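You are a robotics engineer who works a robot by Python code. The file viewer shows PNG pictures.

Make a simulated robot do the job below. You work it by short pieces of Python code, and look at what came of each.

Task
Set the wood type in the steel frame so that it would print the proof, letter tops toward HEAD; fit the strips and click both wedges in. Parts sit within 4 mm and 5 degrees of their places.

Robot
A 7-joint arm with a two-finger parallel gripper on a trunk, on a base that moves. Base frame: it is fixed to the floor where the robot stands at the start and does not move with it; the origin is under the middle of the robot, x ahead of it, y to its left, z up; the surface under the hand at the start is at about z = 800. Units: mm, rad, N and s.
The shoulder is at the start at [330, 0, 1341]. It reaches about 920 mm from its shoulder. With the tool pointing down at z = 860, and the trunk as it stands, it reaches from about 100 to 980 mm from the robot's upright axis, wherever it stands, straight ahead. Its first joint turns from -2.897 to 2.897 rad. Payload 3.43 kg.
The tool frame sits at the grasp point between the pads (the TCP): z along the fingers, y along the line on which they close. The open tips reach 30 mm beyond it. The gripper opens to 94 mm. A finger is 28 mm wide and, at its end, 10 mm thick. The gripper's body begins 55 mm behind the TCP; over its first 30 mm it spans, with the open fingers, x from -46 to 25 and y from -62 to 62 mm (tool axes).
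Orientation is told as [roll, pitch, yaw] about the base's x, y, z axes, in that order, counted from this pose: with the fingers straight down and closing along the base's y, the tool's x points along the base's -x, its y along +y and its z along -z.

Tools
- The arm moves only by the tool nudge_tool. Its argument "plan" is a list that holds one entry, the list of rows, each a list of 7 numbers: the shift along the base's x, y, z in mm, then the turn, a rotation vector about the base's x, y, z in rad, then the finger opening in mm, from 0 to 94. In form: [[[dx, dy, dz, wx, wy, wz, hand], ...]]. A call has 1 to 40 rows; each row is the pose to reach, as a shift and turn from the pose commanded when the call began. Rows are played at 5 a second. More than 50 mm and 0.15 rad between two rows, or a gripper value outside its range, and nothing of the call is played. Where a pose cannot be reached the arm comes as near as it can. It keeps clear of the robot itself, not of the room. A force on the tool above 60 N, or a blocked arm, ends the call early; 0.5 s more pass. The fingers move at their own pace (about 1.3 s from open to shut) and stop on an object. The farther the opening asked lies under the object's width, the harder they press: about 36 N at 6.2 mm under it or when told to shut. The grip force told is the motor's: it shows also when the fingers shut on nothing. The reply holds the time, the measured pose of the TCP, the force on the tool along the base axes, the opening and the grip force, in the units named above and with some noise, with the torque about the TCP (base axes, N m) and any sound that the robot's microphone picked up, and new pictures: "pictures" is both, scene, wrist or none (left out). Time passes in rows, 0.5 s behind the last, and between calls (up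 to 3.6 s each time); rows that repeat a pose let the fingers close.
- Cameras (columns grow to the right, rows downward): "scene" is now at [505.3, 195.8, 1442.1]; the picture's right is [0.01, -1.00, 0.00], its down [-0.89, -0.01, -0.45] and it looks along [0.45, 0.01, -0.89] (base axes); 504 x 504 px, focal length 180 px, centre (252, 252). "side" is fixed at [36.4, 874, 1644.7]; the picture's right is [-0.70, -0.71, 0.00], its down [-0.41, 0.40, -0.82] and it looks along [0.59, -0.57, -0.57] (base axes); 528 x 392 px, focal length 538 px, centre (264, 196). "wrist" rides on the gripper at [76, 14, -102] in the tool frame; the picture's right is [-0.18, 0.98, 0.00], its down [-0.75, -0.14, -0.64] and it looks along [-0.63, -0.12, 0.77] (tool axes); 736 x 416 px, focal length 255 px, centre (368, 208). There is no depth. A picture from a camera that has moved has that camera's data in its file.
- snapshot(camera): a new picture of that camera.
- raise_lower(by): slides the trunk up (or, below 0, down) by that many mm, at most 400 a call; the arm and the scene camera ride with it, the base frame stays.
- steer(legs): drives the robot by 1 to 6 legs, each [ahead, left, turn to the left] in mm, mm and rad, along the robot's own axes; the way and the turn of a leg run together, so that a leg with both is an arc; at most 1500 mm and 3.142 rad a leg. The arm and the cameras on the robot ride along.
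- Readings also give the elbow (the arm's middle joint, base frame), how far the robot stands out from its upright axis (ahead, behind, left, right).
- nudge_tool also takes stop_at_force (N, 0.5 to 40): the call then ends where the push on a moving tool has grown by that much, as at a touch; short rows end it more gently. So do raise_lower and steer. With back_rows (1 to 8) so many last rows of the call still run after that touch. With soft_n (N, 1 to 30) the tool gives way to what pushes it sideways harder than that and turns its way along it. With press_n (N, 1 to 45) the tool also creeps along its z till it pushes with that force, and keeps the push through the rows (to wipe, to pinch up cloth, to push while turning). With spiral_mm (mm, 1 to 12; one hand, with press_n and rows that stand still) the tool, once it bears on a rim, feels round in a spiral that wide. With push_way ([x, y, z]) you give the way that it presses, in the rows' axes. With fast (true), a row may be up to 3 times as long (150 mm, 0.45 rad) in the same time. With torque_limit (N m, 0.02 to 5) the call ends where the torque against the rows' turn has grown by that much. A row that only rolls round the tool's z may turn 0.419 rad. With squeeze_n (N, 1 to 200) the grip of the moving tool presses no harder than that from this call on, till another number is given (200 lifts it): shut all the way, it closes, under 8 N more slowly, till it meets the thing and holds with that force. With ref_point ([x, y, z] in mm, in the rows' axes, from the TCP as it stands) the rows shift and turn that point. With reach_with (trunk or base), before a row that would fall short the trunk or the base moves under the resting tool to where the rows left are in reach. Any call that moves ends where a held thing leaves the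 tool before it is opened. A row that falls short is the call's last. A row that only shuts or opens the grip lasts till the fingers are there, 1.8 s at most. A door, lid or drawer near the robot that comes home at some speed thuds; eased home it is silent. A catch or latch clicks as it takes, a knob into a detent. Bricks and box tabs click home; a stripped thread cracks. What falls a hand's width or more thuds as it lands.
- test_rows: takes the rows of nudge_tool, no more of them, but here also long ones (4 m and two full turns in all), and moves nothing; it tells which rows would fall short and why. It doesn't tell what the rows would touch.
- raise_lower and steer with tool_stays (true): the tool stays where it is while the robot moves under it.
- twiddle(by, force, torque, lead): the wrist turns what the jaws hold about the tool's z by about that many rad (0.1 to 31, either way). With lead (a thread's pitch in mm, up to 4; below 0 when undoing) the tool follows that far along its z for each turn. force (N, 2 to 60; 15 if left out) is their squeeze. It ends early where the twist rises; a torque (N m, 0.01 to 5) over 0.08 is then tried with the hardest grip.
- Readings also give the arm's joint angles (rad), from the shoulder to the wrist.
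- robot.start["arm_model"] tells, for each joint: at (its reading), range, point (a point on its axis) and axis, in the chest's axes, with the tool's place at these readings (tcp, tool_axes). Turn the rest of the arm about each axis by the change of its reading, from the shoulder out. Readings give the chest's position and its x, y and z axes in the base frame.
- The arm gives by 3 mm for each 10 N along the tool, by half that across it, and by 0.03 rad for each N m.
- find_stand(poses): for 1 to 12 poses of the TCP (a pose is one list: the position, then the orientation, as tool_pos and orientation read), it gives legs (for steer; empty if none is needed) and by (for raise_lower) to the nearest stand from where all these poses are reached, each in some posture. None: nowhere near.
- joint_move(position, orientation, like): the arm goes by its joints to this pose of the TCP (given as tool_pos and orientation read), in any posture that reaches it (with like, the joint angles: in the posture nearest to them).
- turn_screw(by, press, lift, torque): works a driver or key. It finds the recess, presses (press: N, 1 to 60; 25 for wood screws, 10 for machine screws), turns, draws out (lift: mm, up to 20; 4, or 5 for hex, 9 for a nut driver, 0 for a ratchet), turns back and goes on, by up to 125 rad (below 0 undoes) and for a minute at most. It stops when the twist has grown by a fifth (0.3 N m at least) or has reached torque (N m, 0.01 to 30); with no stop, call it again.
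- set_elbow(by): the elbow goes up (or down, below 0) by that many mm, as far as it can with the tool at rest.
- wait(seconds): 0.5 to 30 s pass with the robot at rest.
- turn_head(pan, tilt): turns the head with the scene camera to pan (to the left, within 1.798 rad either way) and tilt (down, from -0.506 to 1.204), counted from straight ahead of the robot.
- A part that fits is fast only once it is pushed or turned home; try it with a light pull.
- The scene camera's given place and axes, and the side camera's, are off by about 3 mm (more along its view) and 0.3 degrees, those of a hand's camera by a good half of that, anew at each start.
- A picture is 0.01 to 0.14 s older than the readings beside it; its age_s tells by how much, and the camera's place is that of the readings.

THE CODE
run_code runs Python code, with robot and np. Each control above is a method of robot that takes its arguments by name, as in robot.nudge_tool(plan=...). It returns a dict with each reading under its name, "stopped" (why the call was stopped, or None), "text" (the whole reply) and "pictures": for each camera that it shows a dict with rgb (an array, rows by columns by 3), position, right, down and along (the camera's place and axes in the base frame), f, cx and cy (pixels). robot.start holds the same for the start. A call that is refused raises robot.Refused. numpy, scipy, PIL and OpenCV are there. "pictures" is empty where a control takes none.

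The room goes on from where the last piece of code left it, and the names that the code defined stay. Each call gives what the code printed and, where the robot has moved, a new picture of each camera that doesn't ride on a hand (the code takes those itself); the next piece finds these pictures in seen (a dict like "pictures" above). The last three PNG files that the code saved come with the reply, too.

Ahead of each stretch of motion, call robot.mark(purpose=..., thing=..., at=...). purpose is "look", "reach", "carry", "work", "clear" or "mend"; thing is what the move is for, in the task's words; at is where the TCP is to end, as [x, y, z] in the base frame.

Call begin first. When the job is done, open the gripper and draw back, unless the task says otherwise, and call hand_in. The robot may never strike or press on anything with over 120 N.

Request:
begin()

```text
The code runs in /workdir/runs/start0.
clock: 0.0
tool_pos: [670.4, -226.9, 1024.3]
orientation: [0.0, 0.0, 0.0]
wrist_force: [-0.6, -0.6, 0.5]
wrist_torque: [0.01, -0.02, -0.02]
opening: 94.0
finger_force: 0.0
joint angles: [-0.407, 1.136, 1.517, 1.887, -1.168, -1.751, -1.431]
elbow: [654.3, 99.3, 1187.1]
trunk travel left (down, up): [-536.0, 74.0]
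robot x, y, heading: [0.7, 0.7, -0.001]
stands out: [776.0, 450.0, 290.0, 290.0]
chest position: [330.5, -0.5, 1341.1]
chest axes: [[1.0, 0.0, -0.0002], [0.0, 1.0, 0.0], [0.0002, 0.0, 1.0]]
head pan, tilt: [0.012, 1.1]
at 0 s; pictures: scene, side
```

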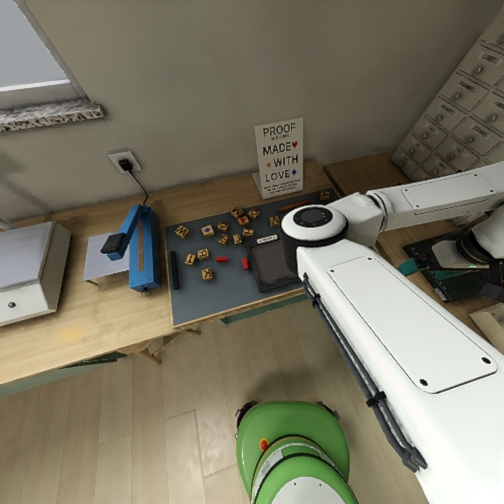

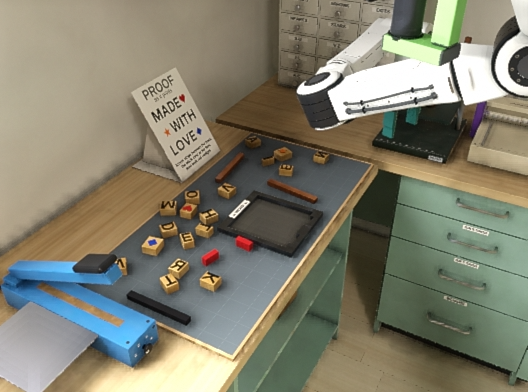

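```python
from PIL import Image
import cv2, os
print(robot.start.keys())
print(robot.start['text'])
print(robot.start['arm_model'])
def save(im,name,s=1,box=None):
    a=im['rgb'] if isinstance(im,dict) else im
    if box: a=a[box[1]:box[3],box[0]:box[2]]
    a=cv2.resize(np.ascontiguousarray(a).astype(np.uint8),None,fx=s,fy=s,interpolation=cv2.INTER_CUBIC)
    Image.fromarray(a).save(name)
P={}
for c in ['scene','side','wrist']:
    r=robot.snapshot(camera=c); P[c]=r['pictures'][c]
    print({k:v for k,v in P[c].items() if k!='rgb'})
save(P['scene'],'a.png',5,(150,110,350,330))
save(P['side'],'b.png',4,(100,60,390,360))
save(P['wrist'],'c.png',2)
```

```text
dict_keys(['stopped', 'text', 'clock', 'tool_pos', 'orientation', 'wrist_force', 'wrist_torque', 'opening', 'finger_force', 'joint angles', 'elbow', 'trunk travel left (down, up)', 'robot x, y, heading', 'stands out', 'chest position', 'chest axes', 'head pan, tilt', 'pictures', 'arm_model'])
clock: 0.0
tool_pos: [670.4, -226.9, 1024.3]
orientation: [0.0, 0.0, 0.0]
wrist_force: [-0.6, -0.6, 0.5]
wrist_torque: [0.01, -0.02, -0.02]
opening: 94.0
finger_force: 0.0
joint angles: [-0.407, 1.136, 1.517, 1.887, -1.168, -1.751, -1.431]
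elbow: [654.3, 99.3, 1187.1]
trunk travel left (down, up): [-536.0, 74.0]
robot x, y, heading: [0.7, 0.7, -0.001]
stands out: [776.0, 450.0, 290.0, 290.0]
chest position: [330.5, -0.5, 1341.1]
chest axes: [[1.0, 0.0, -0.0002], [0.0, 1.0, 0.0], [0.0002, 0.0, 1.0]]
head pan, tilt: [0.012, 1.1]
{'at': [-0.40719, 1.13534, 1.51687, 1.8874, -1.16832, -1.74969, -1.43204], 'range': [[-2.86234, 2.86234], [-1.15192, 2.16421], [-2.56563, 2.56563], [0.03491, 2.56563], [-2.86234, 2.86234], [-2.00713, 2.00713], [-3.00197, 3.00197]], 'point': [[-0.3, 0.0, 100.3], [-0.3, 0.0, 0.3], [92.4, 39.9, -46.6], [324.3, 99.1, -154.3], [373.2, -1.3, -150.0], [339.6, -228.3, -110.3], [339.6, -228.3, -180.3]], 'axis': [[0.0002, 0.0, -1.0], [0.3959, -0.9183, 0.0001], [0.8327, 0.359, -0.4216], [-0.3652, -0.2162, -0.9055], [0.1362, -0.9746, 0.1778], [-0.9904, -0.1385, -0.0001], [0.0, 0.0002, -1.0]], 'slides': [False, False, False, False, False, False, False], 'tcp': [339.7, -228.2, -315.3], 'tool_axes': [[-1.0, -0.0001, 0.0], [-0.0001, 1.0, 0.0002], [0.0, 0.0002, -1.0]]}
{'position': array([ 505.3,  195.8, 1442.1]), 'right': array([ 0.0124, -0.9999,  0.    ]), 'down': array([-0.8914, -0.0111, -0.4532]), 'along': array([ 0.4531,  0.0056, -0.8914]), 'f': 180.1, 'cx': 252.0, 'cy': 252.0, 'age_s': 0.031}
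{'position': array([  36.4,  874. , 1644.7]), 'right': array([-0.6995, -0.7146,  0.    ]), 'down': array([-0.41  ,  0.4013, -0.8191]), 'along': array([ 0.5853, -0.5729, -0.5737]), 'f': 538.5, 'cx': 264.0, 'cy': 196.0, 'age_s': 0.032}
{'position': array([ 593.6, -214.5, 1127.7]), 'right': array([1.837e-01, 9.830e-01, 6.000e-04]), 'down': array([ 0.7533, -0.1411,  0.6424]), 'along': array([ 0.6316, -0.1175, -0.7664]), 'f': 255.2, 'cx': 368.0, 'cy': 208.0, 'age_s': 0.049}
at 0 s; pictures: a.png, b.png, c.png
```

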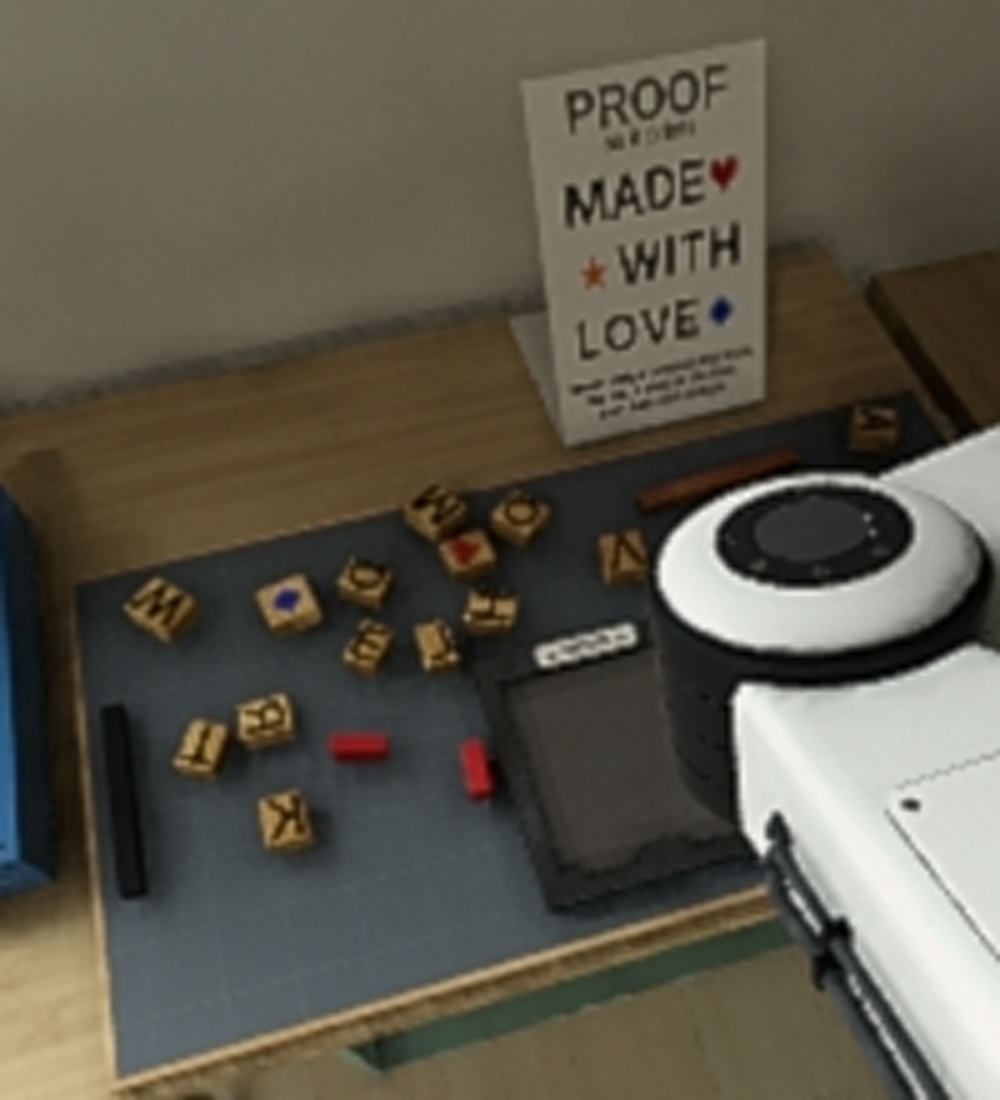

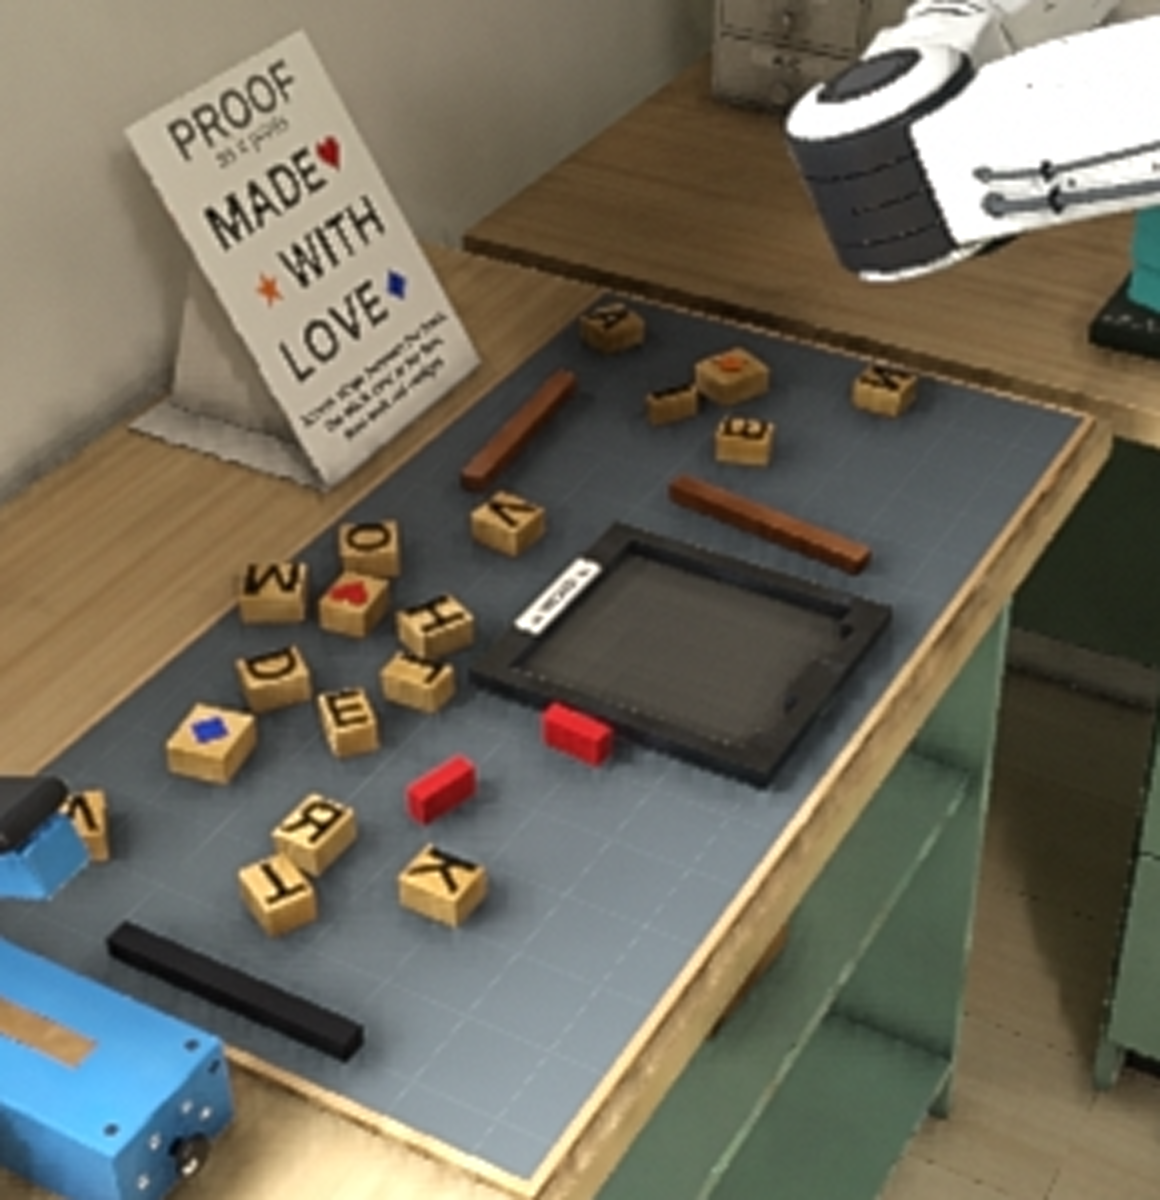

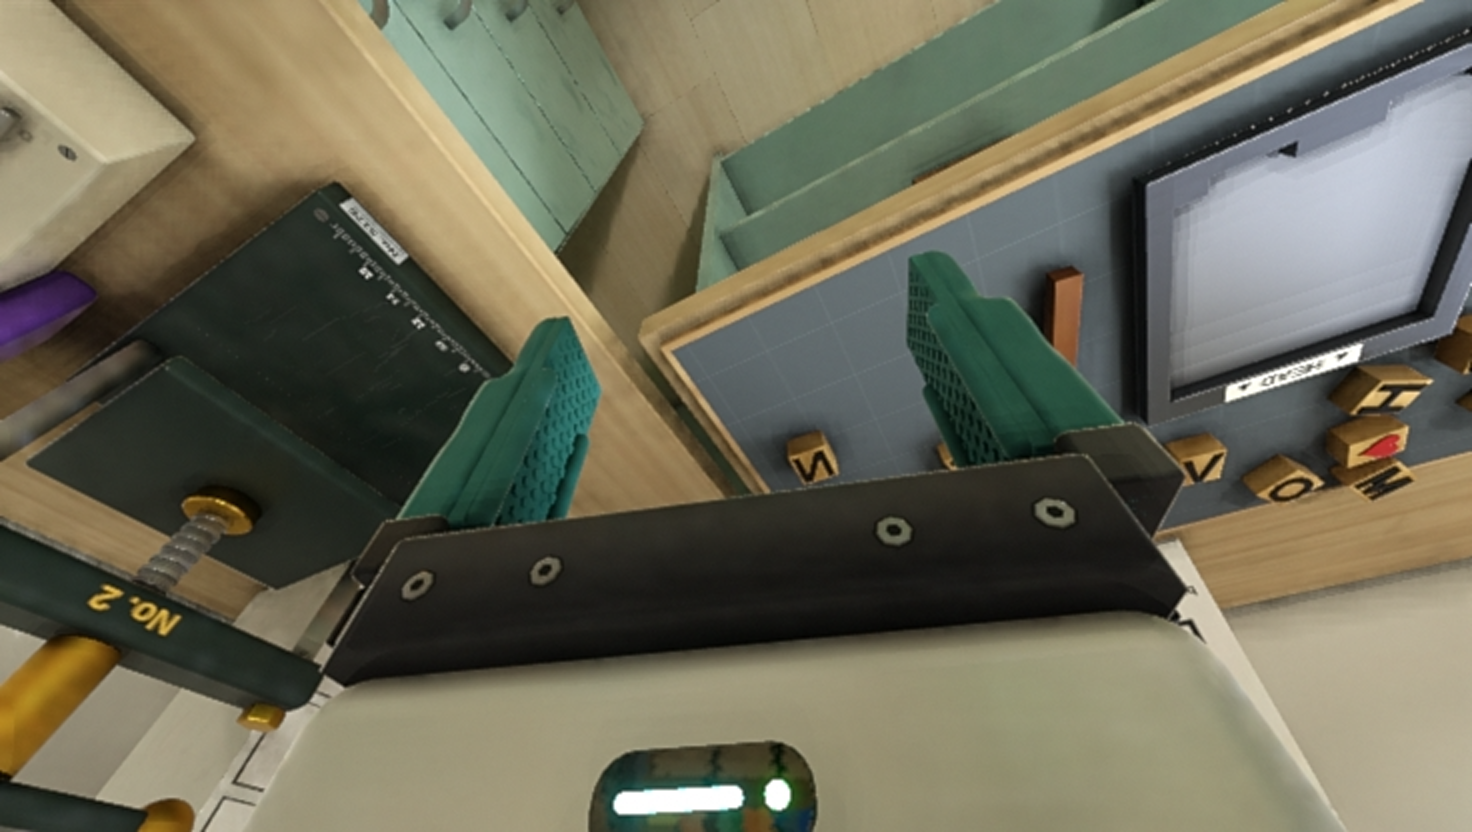

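```python
def avg(c,n=8):
    ims=[robot.snapshot(camera=c)['pictures'][c] for _ in range(n)]
    d=dict(ims[0]); d['rgb']=np.mean([i['rgb'].astype(float) for i in ims],0)
    for k in ['position','right','down','along']: d[k]=np.mean([i[k] for i in ims],0)
    return d
def proj(c,p):
    d=np.asarray(p,float)-c['position']
    z=d@c['along']
    return np.stack([c['cx']+c['f']*(d@c['right'])/z, c['cy']+c['f']*(d@c['down'])/z],-1)
def ray(c,uv):
    uv=np.asarray(uv,float)
    return c['along']+((uv[...,0:1]-c['cx'])/c['f'])*c['right']+((uv[...,1:2]-c['cy'])/c['f'])*c['down']
def hit(c,uv,z):
    d=ray(c,uv); return c['position']+d*((z-c['position'][2])/d[...,2:3])
def tri(obs):
    A=np.zeros((3,3));b=np.zeros(3)
    for c,uv in obs:
        d=ray(c,uv);d/=np.linalg.norm(d);M=np.eye(3)-np.outer(d,d);A+=M;b+=M@c['position']
    p=np.linalg.solve(A,b); return p,[np.round(proj(c,p)-uv,1) for c,uv in obs]
def rect(c,z,x0,x1,y0,y1,s=2,grid=50,gain=1):
    # up = +x, left = +y
    W=int((y1-y0)*s);H=int((x1-x0)*s)
    jj,ii=np.meshgrid(np.arange(W),np.arange(H))
    p=np.stack([x1-(ii+.5)/s,y1-(jj+.5)/s,np.full(ii.shape,z)],-1)
    uv=proj(c,p).astype(np.float32)-0.5
    a=cv2.remap(c['rgb'].astype(np.float32),uv[...,0],uv[...,1],cv2.INTER_CUBIC)
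    a=np.clip(a*gain,0,255).astype(np.uint8)
    if grid:
        for x in range(int(np.ceil(x0/grid))*grid,int(x1),grid):
            i=int((x1-x)*s);cv2.line(a,(0,i),(12,i),(255,255,0),1);cv2.putText(a,str(x),(14,i+4),0,.4,(255,255,0),1)
            for y in range(int(np.ceil(y0/grid))*grid,int(y1),grid):
                cv2.drawMarker(a,(int((y1-y)*s),i),(0,255,255),0,5,1)
        for y in range(int(np.ceil(y0/grid))*grid,int(y1),grid):
            j=int((y1-y)*s);cv2.line(a,(j,0),(j,12),(255,255,0),1);cv2.putText(a,str(y),(j-12,24),0,.4,(255,255,0),1)
    return a
A0={c:avg(c) for c in ['scene','side','wrist']}
S,D,Wc=A0['scene'],A0['side'],A0['wrist']
# mat front-left corner, diamond centre, heart, frame corner
print(tri([(S,(150+120/5,110+1075/5)),(D,(100+528/4,60+1178/4))]))
print(tri([(S,(150+288/5,110+600/5)),(D,(100+210/4,60+731/4))]))
print(tri([(S,(150+464/5,110+551/5)),(D,(100+349/4,60+594/4)),(Wc,(1385/2,446/2))]))
print(tri([(D,(100+1087/4,60+417/4)),(Wc,(671/2,350/2))]))
save(rect(D,820,600,1100,-350,480,1.8),'a.png')
save(rect(S,820,600,1100,-350,480,1.8,gain=1.5),'b.png')
save(np.clip(D['rgb'],0,255),'c.png',10,(150,120,230,190))
```

```text
(array([555.89628867, 451.24167122, 809.03657391]), [array([0. , 0.1]), array([-0.2, -0. ])])
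(array([914.13688111, 381.19763645, 830.13731555]), [array([0. , 0.1]), array([-0.1, -0. ])])
(array([962.55138919, 240.62065196, 832.63691232]), [array([-0.2,  0.2]), array([ 0.1, -0.2]), array([-0.5,  0.2])])
(array([ 781.65808453, -297.89165685,  812.5231254 ]), [array([-0.3, -0.3]), array([-0.3, -0.8])])
at 0 s; pictures: a.png, b.png, c.png
```

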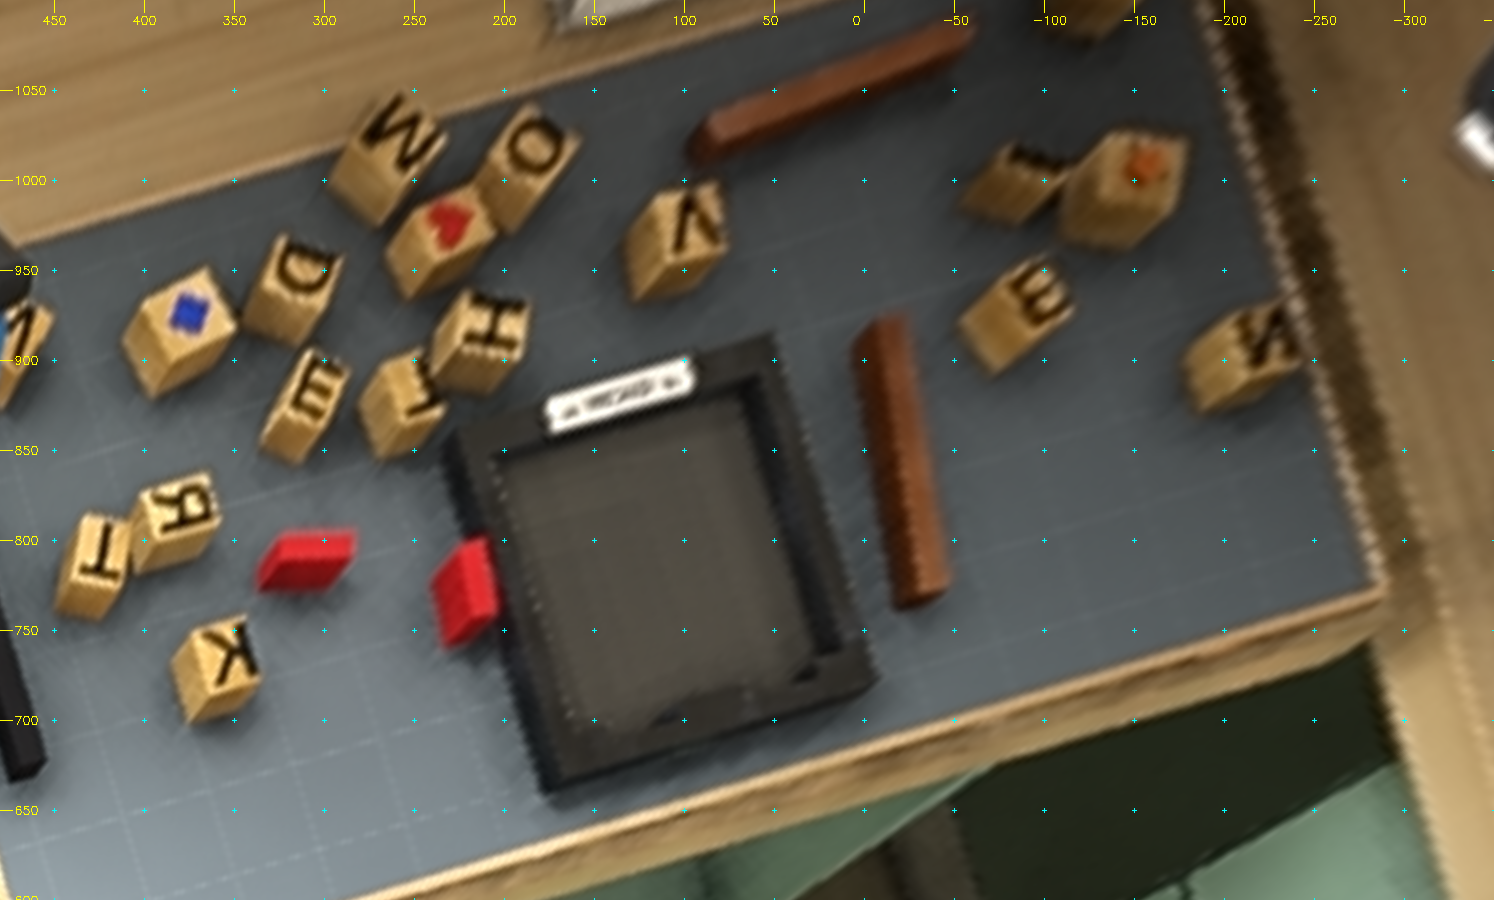

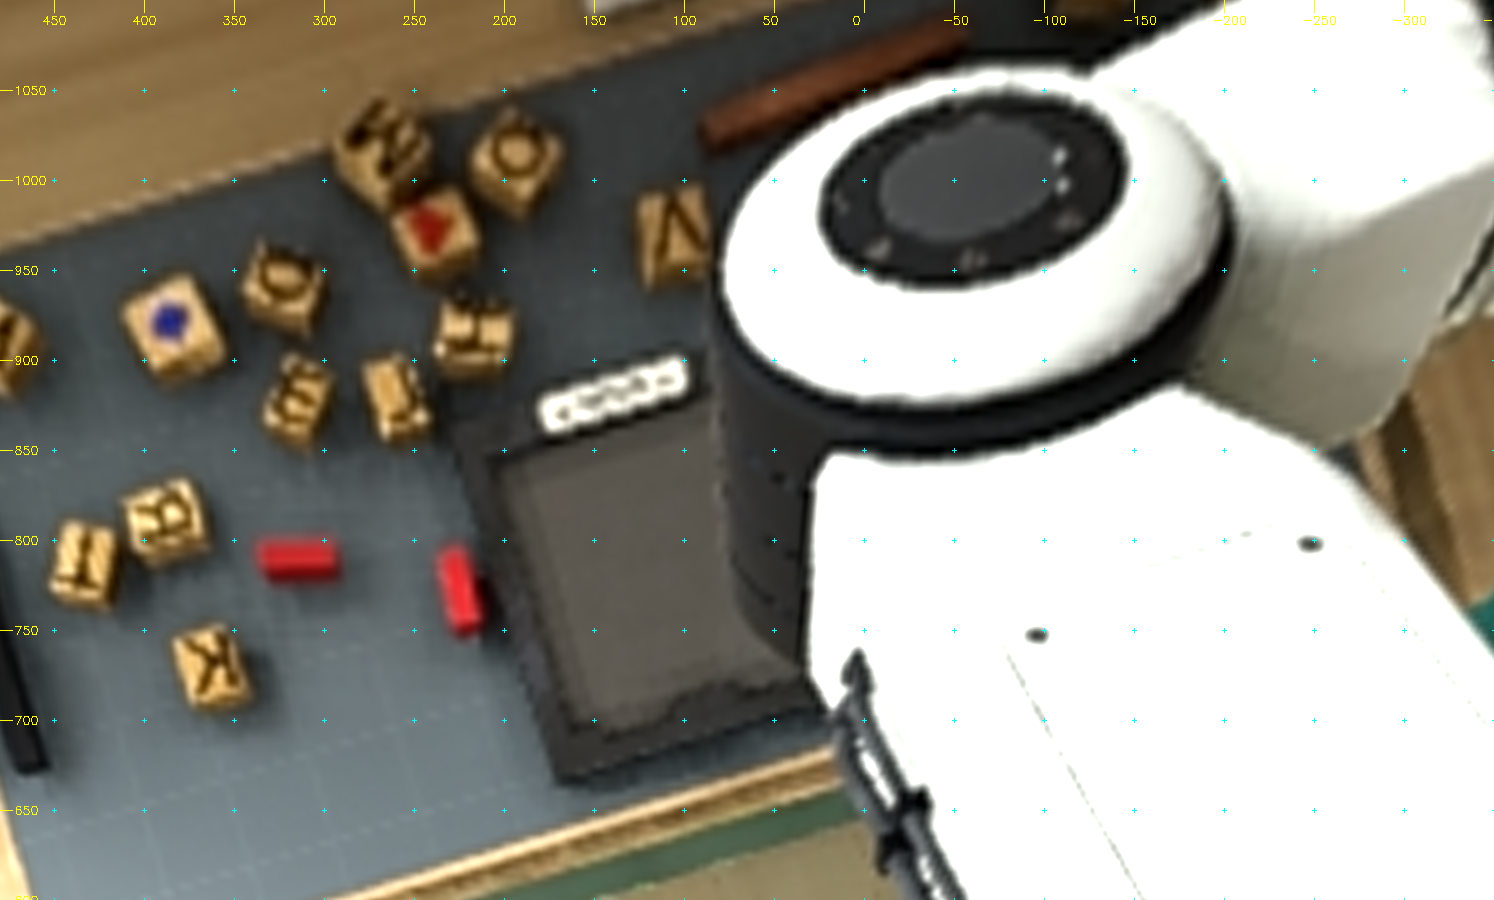

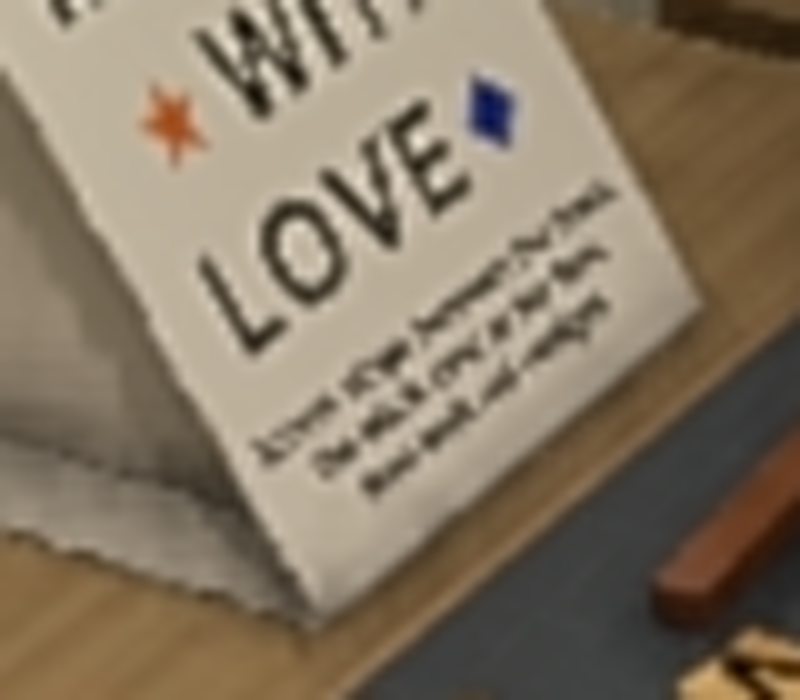

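```python
save(rect(Wc,822,640,1060,-60,300,3,gain=1.2),'a.png')
save(np.clip(Wc['rgb']*1.2,0,255),'b.png',6,(540,0,736,260))
save(np.clip(D['rgb']*1.8,0,255),'c.png',10,(210,180,330,265))
poses=[[1090,-120,850,0,0,0],[905,480,850,0,0,0],[730,480,850,0,0,0],[690,100,850,0,0,0.3],[1025,270,850,0,0,0]]
print(robot.find_stand(poses=poses)['text'])
```

```text
legs: [[300.0, 75.0, 0.0]]
by: 0.0
at 0 s; pictures: scene, side, a.png, b.png, c.png
```

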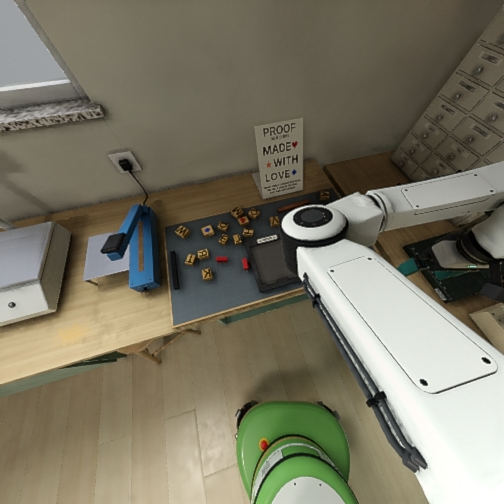

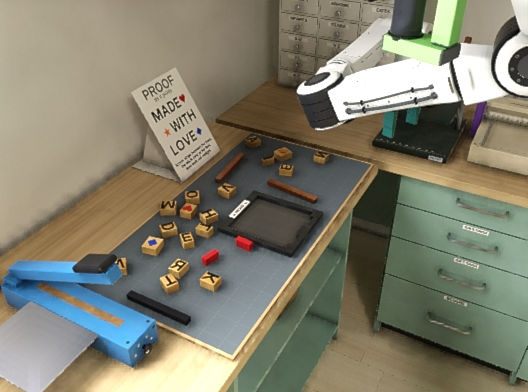

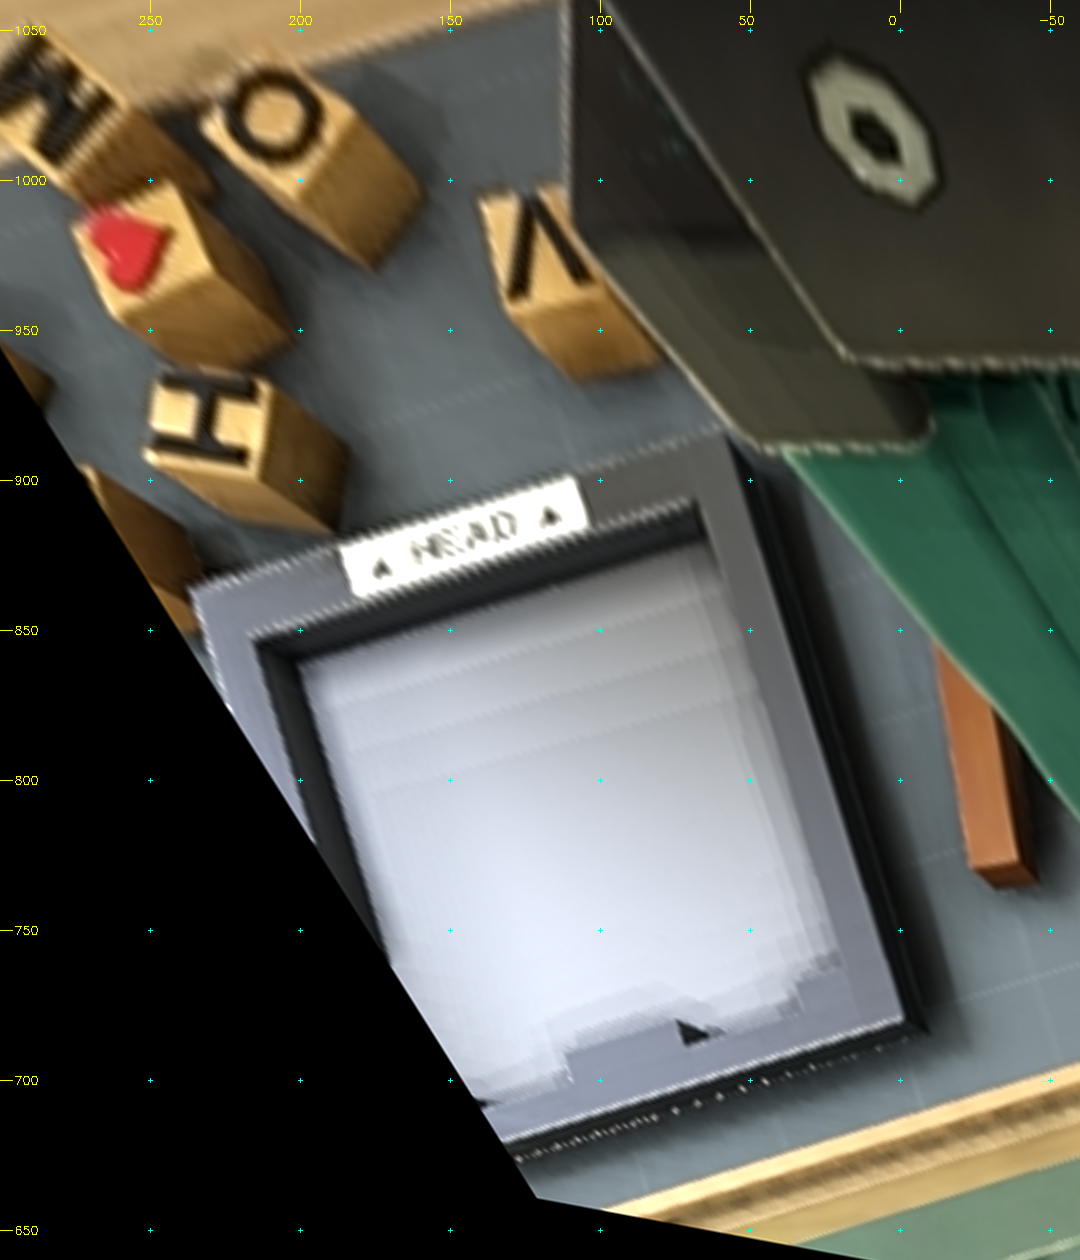

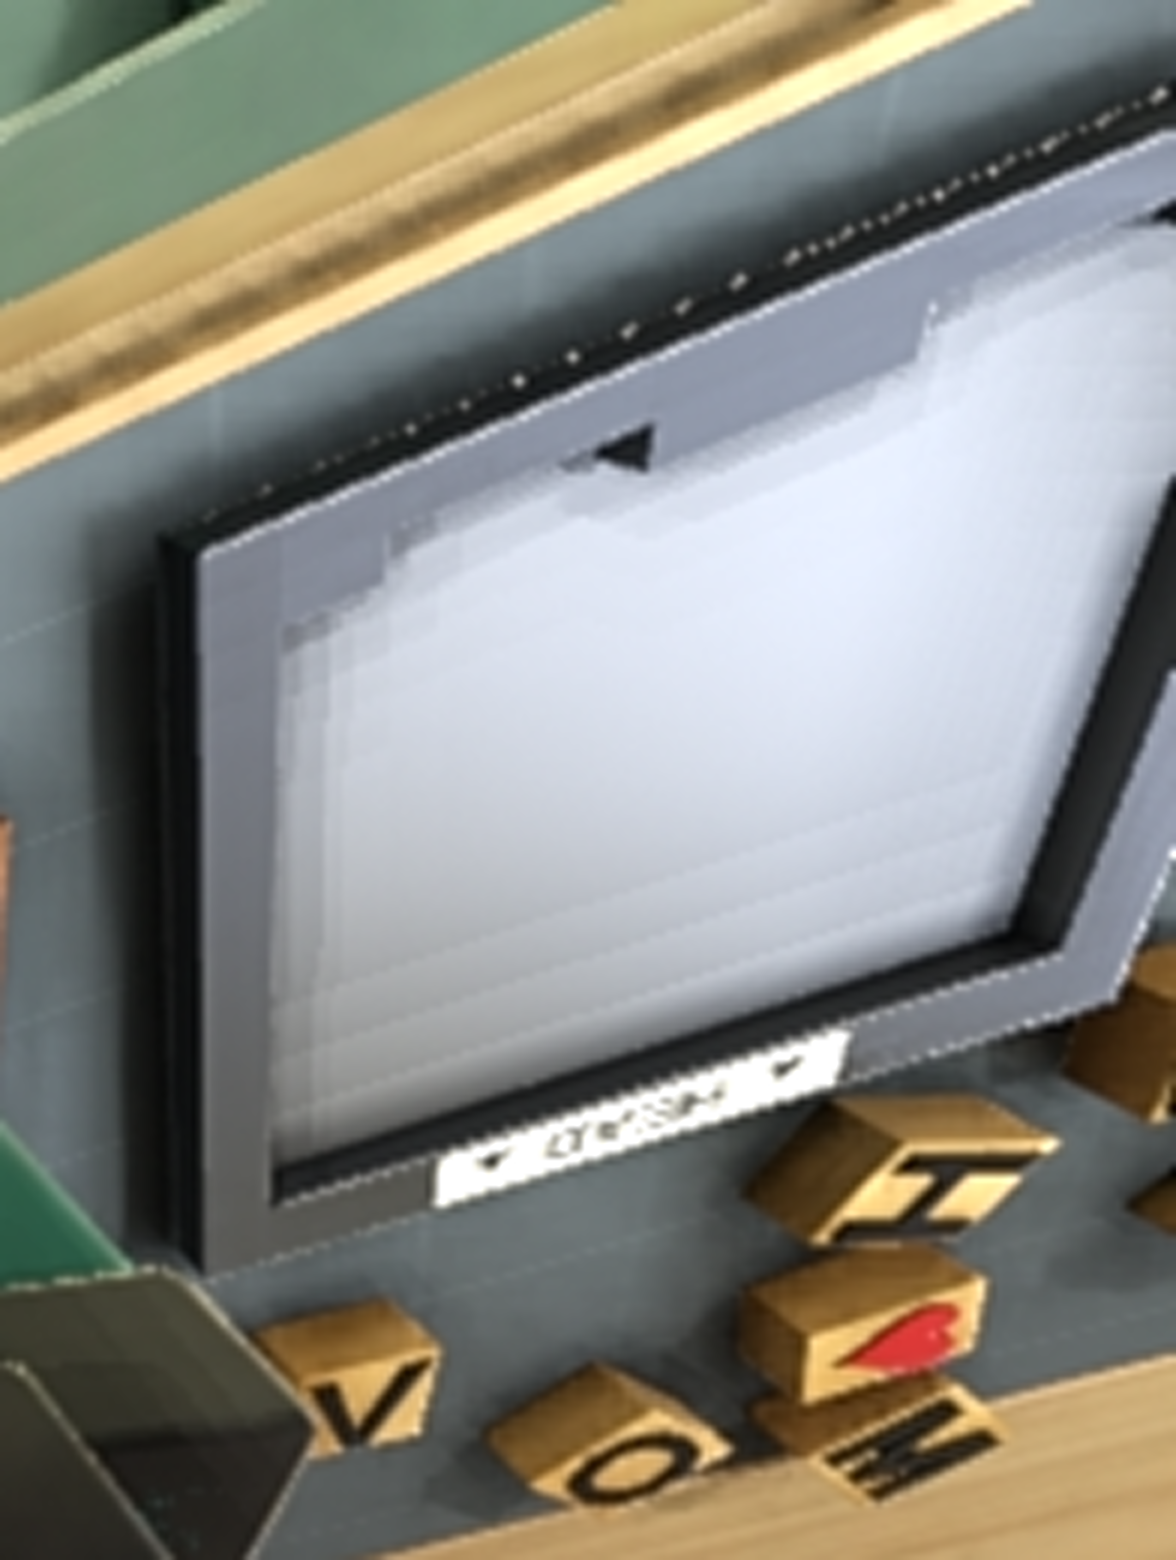

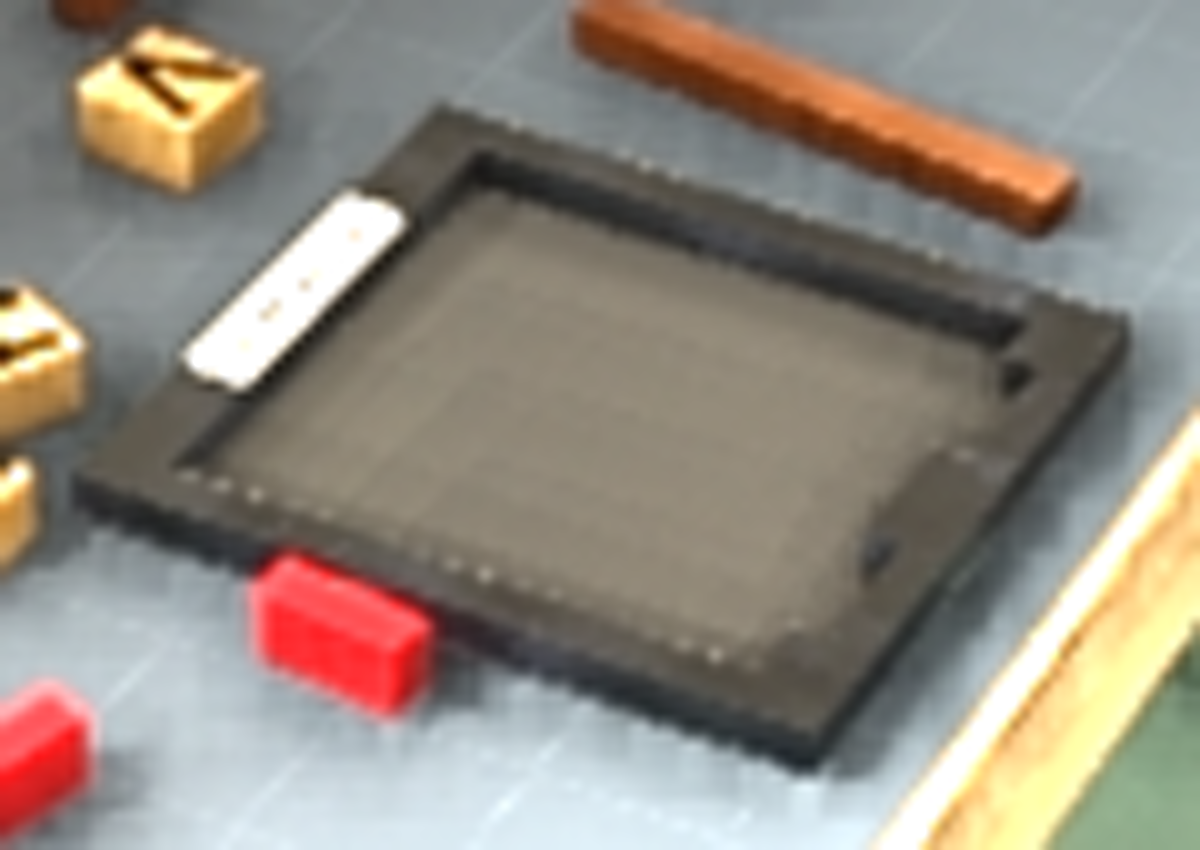

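```python
robot.mark(purpose="reach",thing="wood type on the mat (stand within reach)",at=[890,-172,1024])
r=robot.steer(legs=[[220,55,0]])
print(r['text'])
V={}
V['v1']=avg('wrist',6); S1=avg('scene',6)
save(np.clip(V['v1']['rgb'],0,255),'a.png',2)
save(rect(V['v1'],832,780,1150,-280,200,3,gain=1.2),'b.png')
save(rect(S1,832,600,1150,-280,560,1.6,gain=1.4),'c.png')
```

```text
clock: 2.7
tool_pos: [889.7, -176.2, 1026.2]
orientation: [0.0, 0.0, -0.005]
wrist_force: [-0.6, 0.2, 0.0]
wrist_torque: [0.01, 0.02, -0.01]
opening: 94.0
finger_force: 0.1
joint angles: [-0.407, 1.134, 1.517, 1.887, -1.168, -1.749, -1.431]
elbow: [875.7, 150.0, 1185.5]
trunk travel left (down, up): [-536.0, 74.0]
robot x, y, heading: [220.1, 53.3, 0.001]
stands out: [776.0, 450.0, 326.0, 323.0]
chest position: [551.8, 53.4, 1340.6]
chest axes: [[1.0, -0.0031, -0.0003], [0.0031, 1.0, -0.0001], [0.0003, 0.0001, 1.0]]
head pan, tilt: [0.012, 1.1]
at 3 s; pictures: scene, side, a.png, b.png, c.png
```

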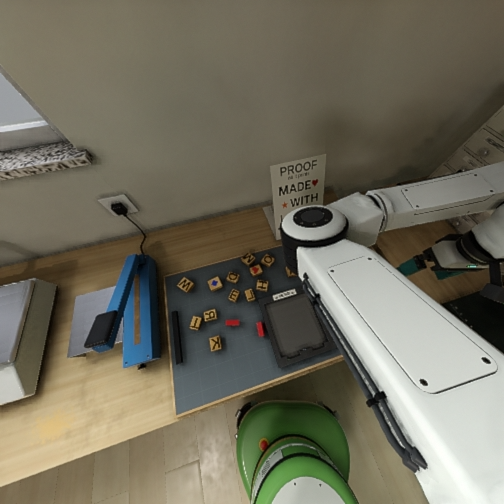

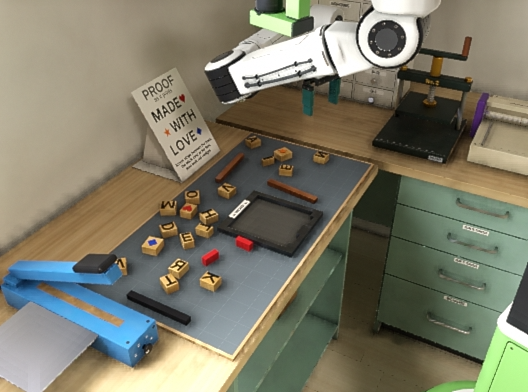

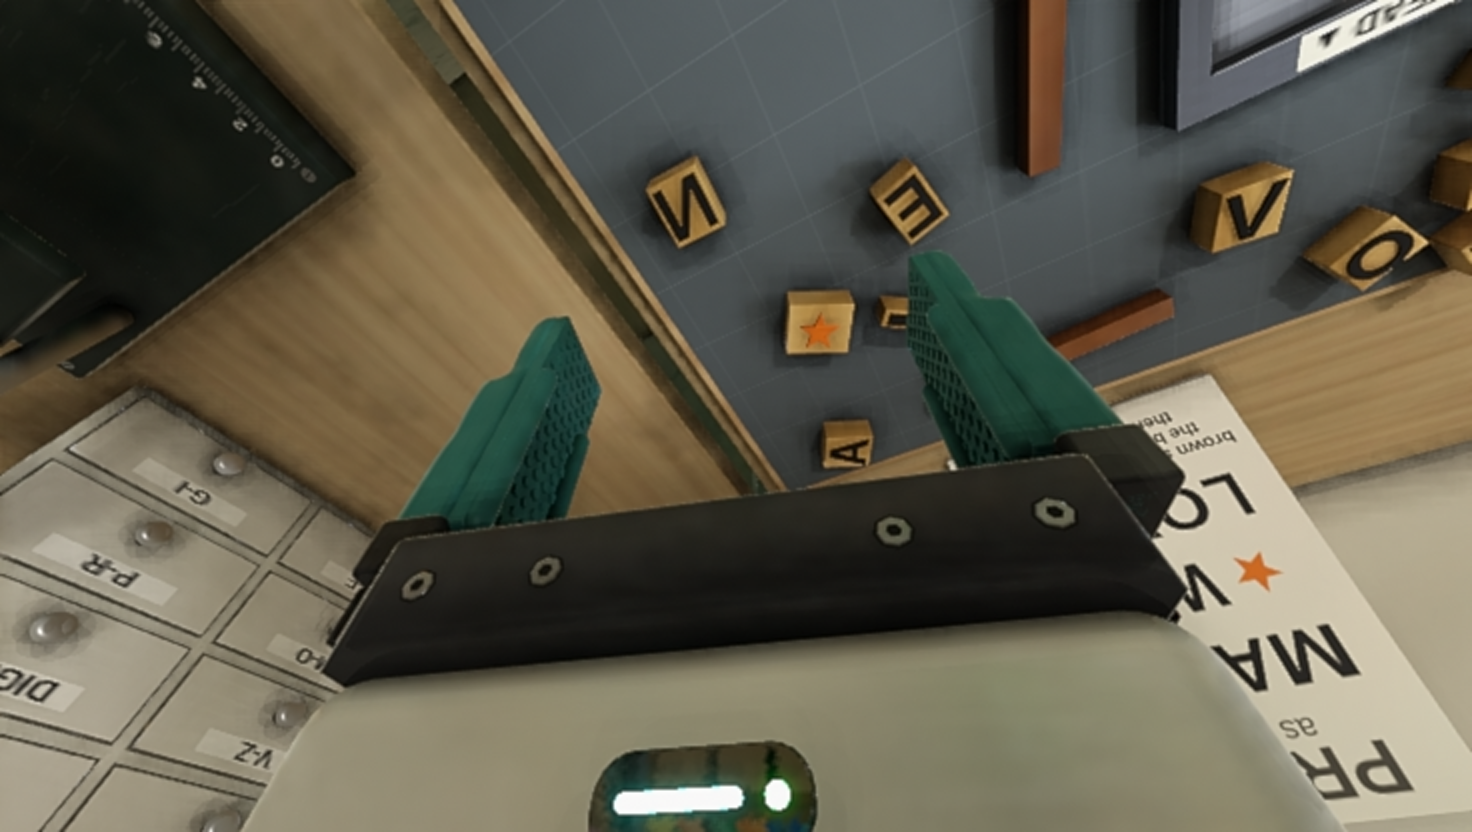

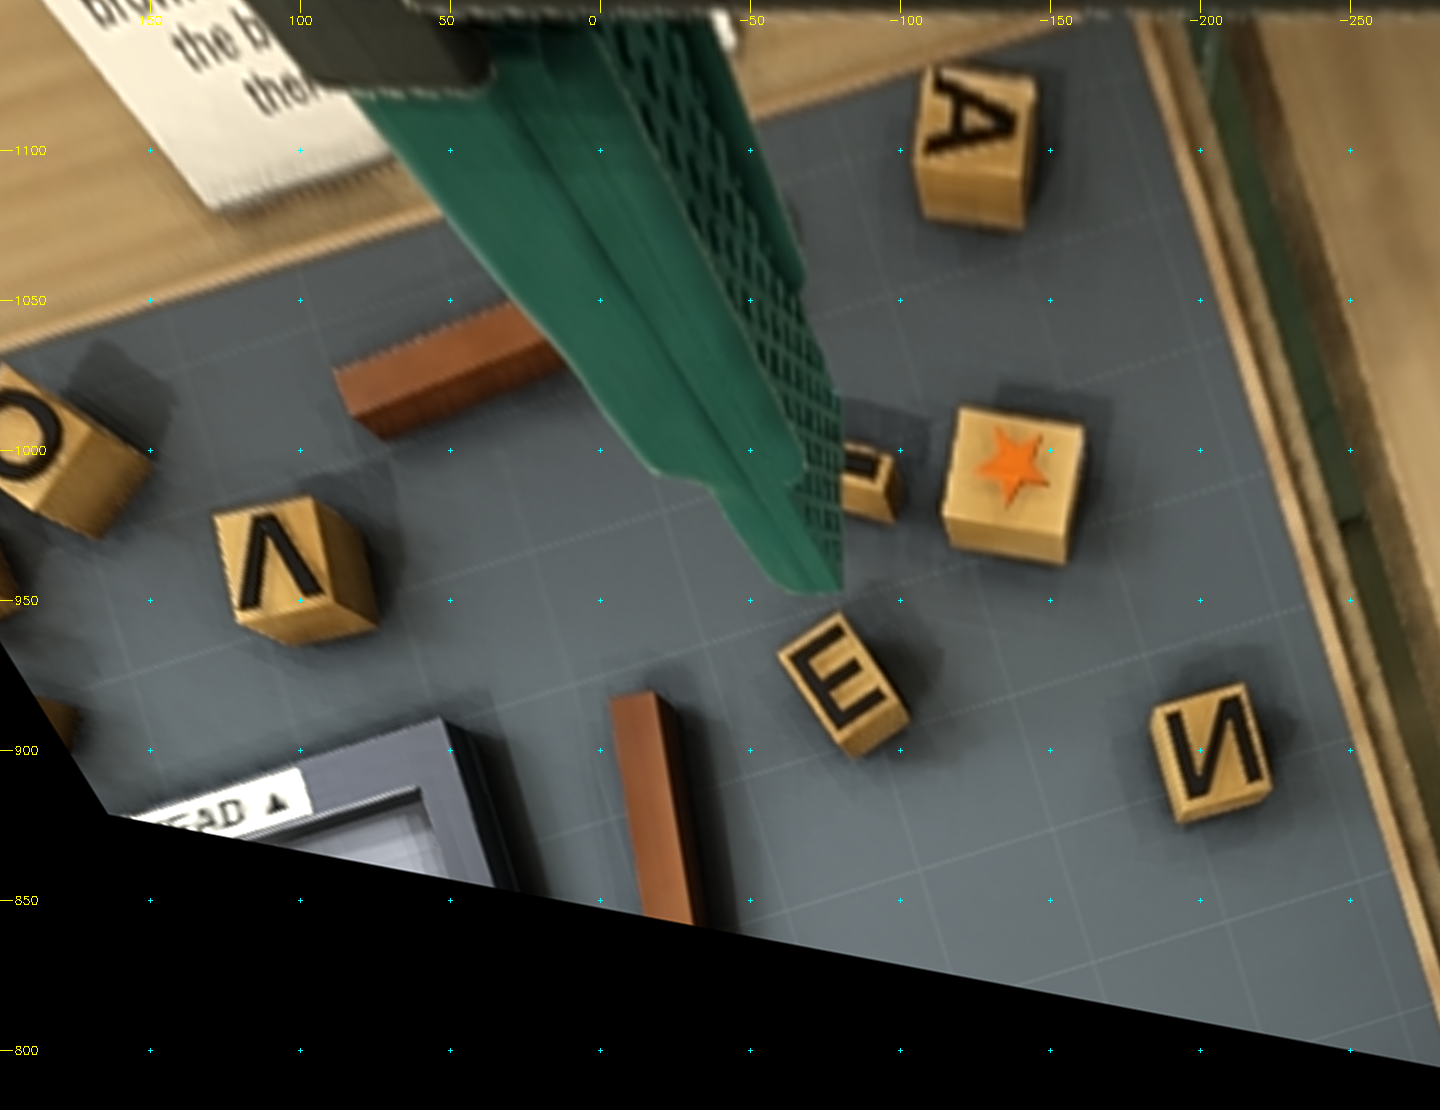

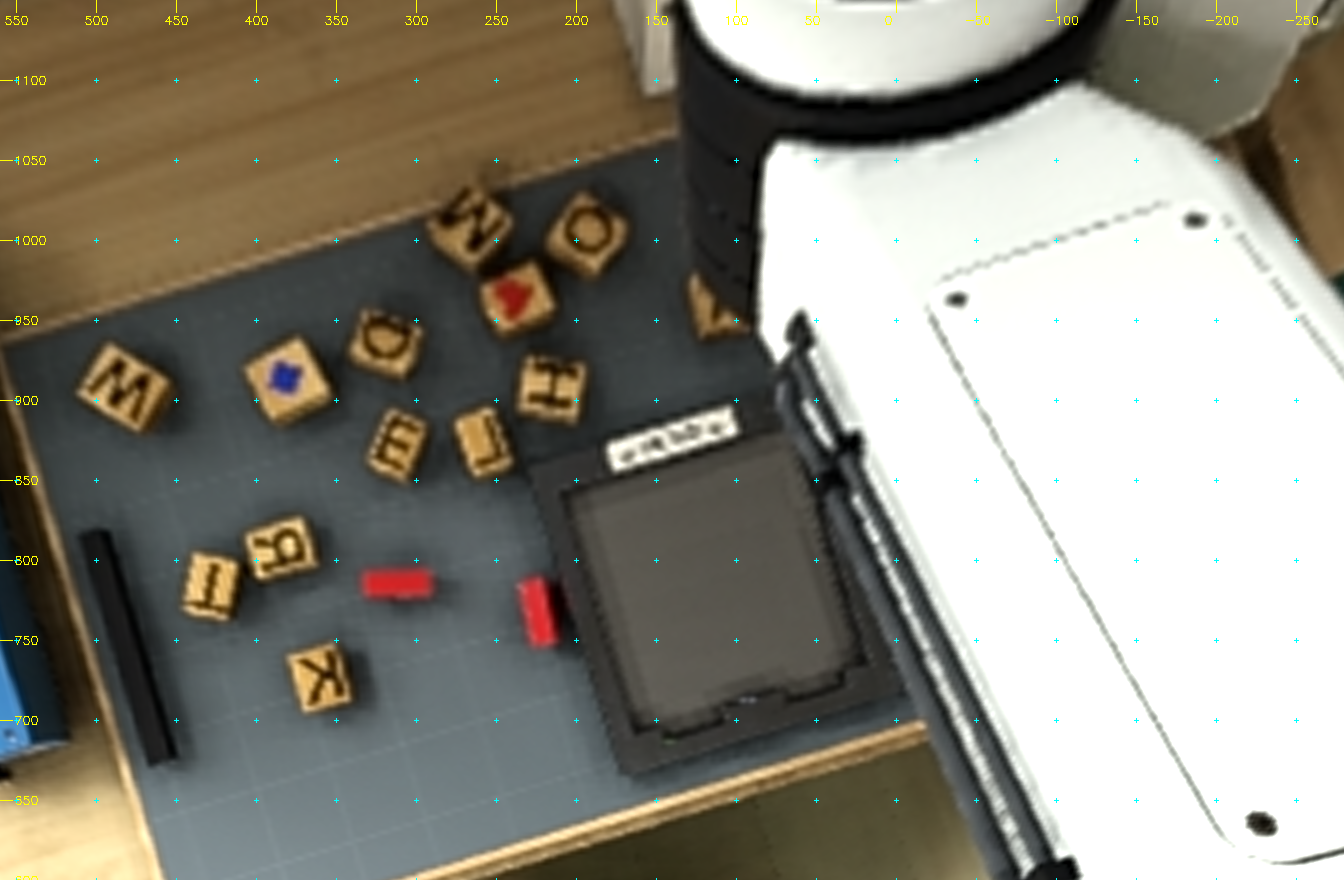

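```python
from scipy.spatial.transform import Rotation as Rot
R0=np.diag([-1.,1,-1])
def Rtool(o): return Rot.from_euler('xyz',o).as_matrix()@R0
rs=[robot.snapshot(camera='wrist') for _ in range(4)]
print(rs[0].keys())
for r in rs: print(r['pictures']['wrist']['position'],r['pictures']['wrist']['along'],r['pictures']['wrist']['age_s'], r.get('tool_pos'))
print(np.std([r['pictures']['wrist']['rgb'].astype(float) for r in rs],0).mean())
c=V['v1']; Rt=Rtool([0,0,-0.005]); 
print(Rt.T@(c['position']-np.array([889.7,-176.2,1026.2])),Rt.T@c['right'],Rt.T@c['down'],Rt.T@c['along'])
c=Wc; Rt=Rtool([0,0,0]); 
print(Rt.T@(c['position']-np.array([670.4,-226.9,1024.3])),Rt.T@c['right'],Rt.T@c['down'],Rt.T@c['along'])
p0=np.array([889.7,-176.2,1026.2])
def trow(p,yaw,h=50): return list(np.array(p)-p0)+[0,0,yaw,h]
print(robot.test_rows(plan=[[trow([778,118,940],-1.28),trow([720,120,850],-1.28),trow([1010,265,930],-0.8),trow([1010,265,852],-0.8),trow([1110,-125,930],-0.1),trow([1110,-125,850],-0.1),trow([905,483,900],-0.5),trow([905,483,850],-0.5)]])['text'])
```

```text
dict_keys(['stopped', 'text', 'taken', 'pictures'])
[ 813.5 -160.  1126.7] [ 0.6297 -0.1184 -0.7677] 0.043 None
[ 813.5 -160.  1126.7] [ 0.6297 -0.1184 -0.7677] 0.043 None
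[ 813.5 -160.  1126.7] [ 0.6297 -0.1184 -0.7677] 0.043 None
[ 813.5 -160.  1126.7] [ 0.6297 -0.1184 -0.7677] 0.043 None
5.384010255249914
[  76.28004716   15.81879909 -100.5       ] [-0.18168519  0.98342071 -0.0015    ] [-0.75481157 -0.14042771 -0.6407    ] [-0.63028413 -0.11525003  0.7677    ]
[  76.8   12.4 -103.4] [-1.837e-01  9.830e-01 -6.000e-04] [-0.7533 -0.1411 -0.6424] [-0.6316 -0.1175  0.7664]
every row is in reach
at 3 s; pictures: scene, side
```

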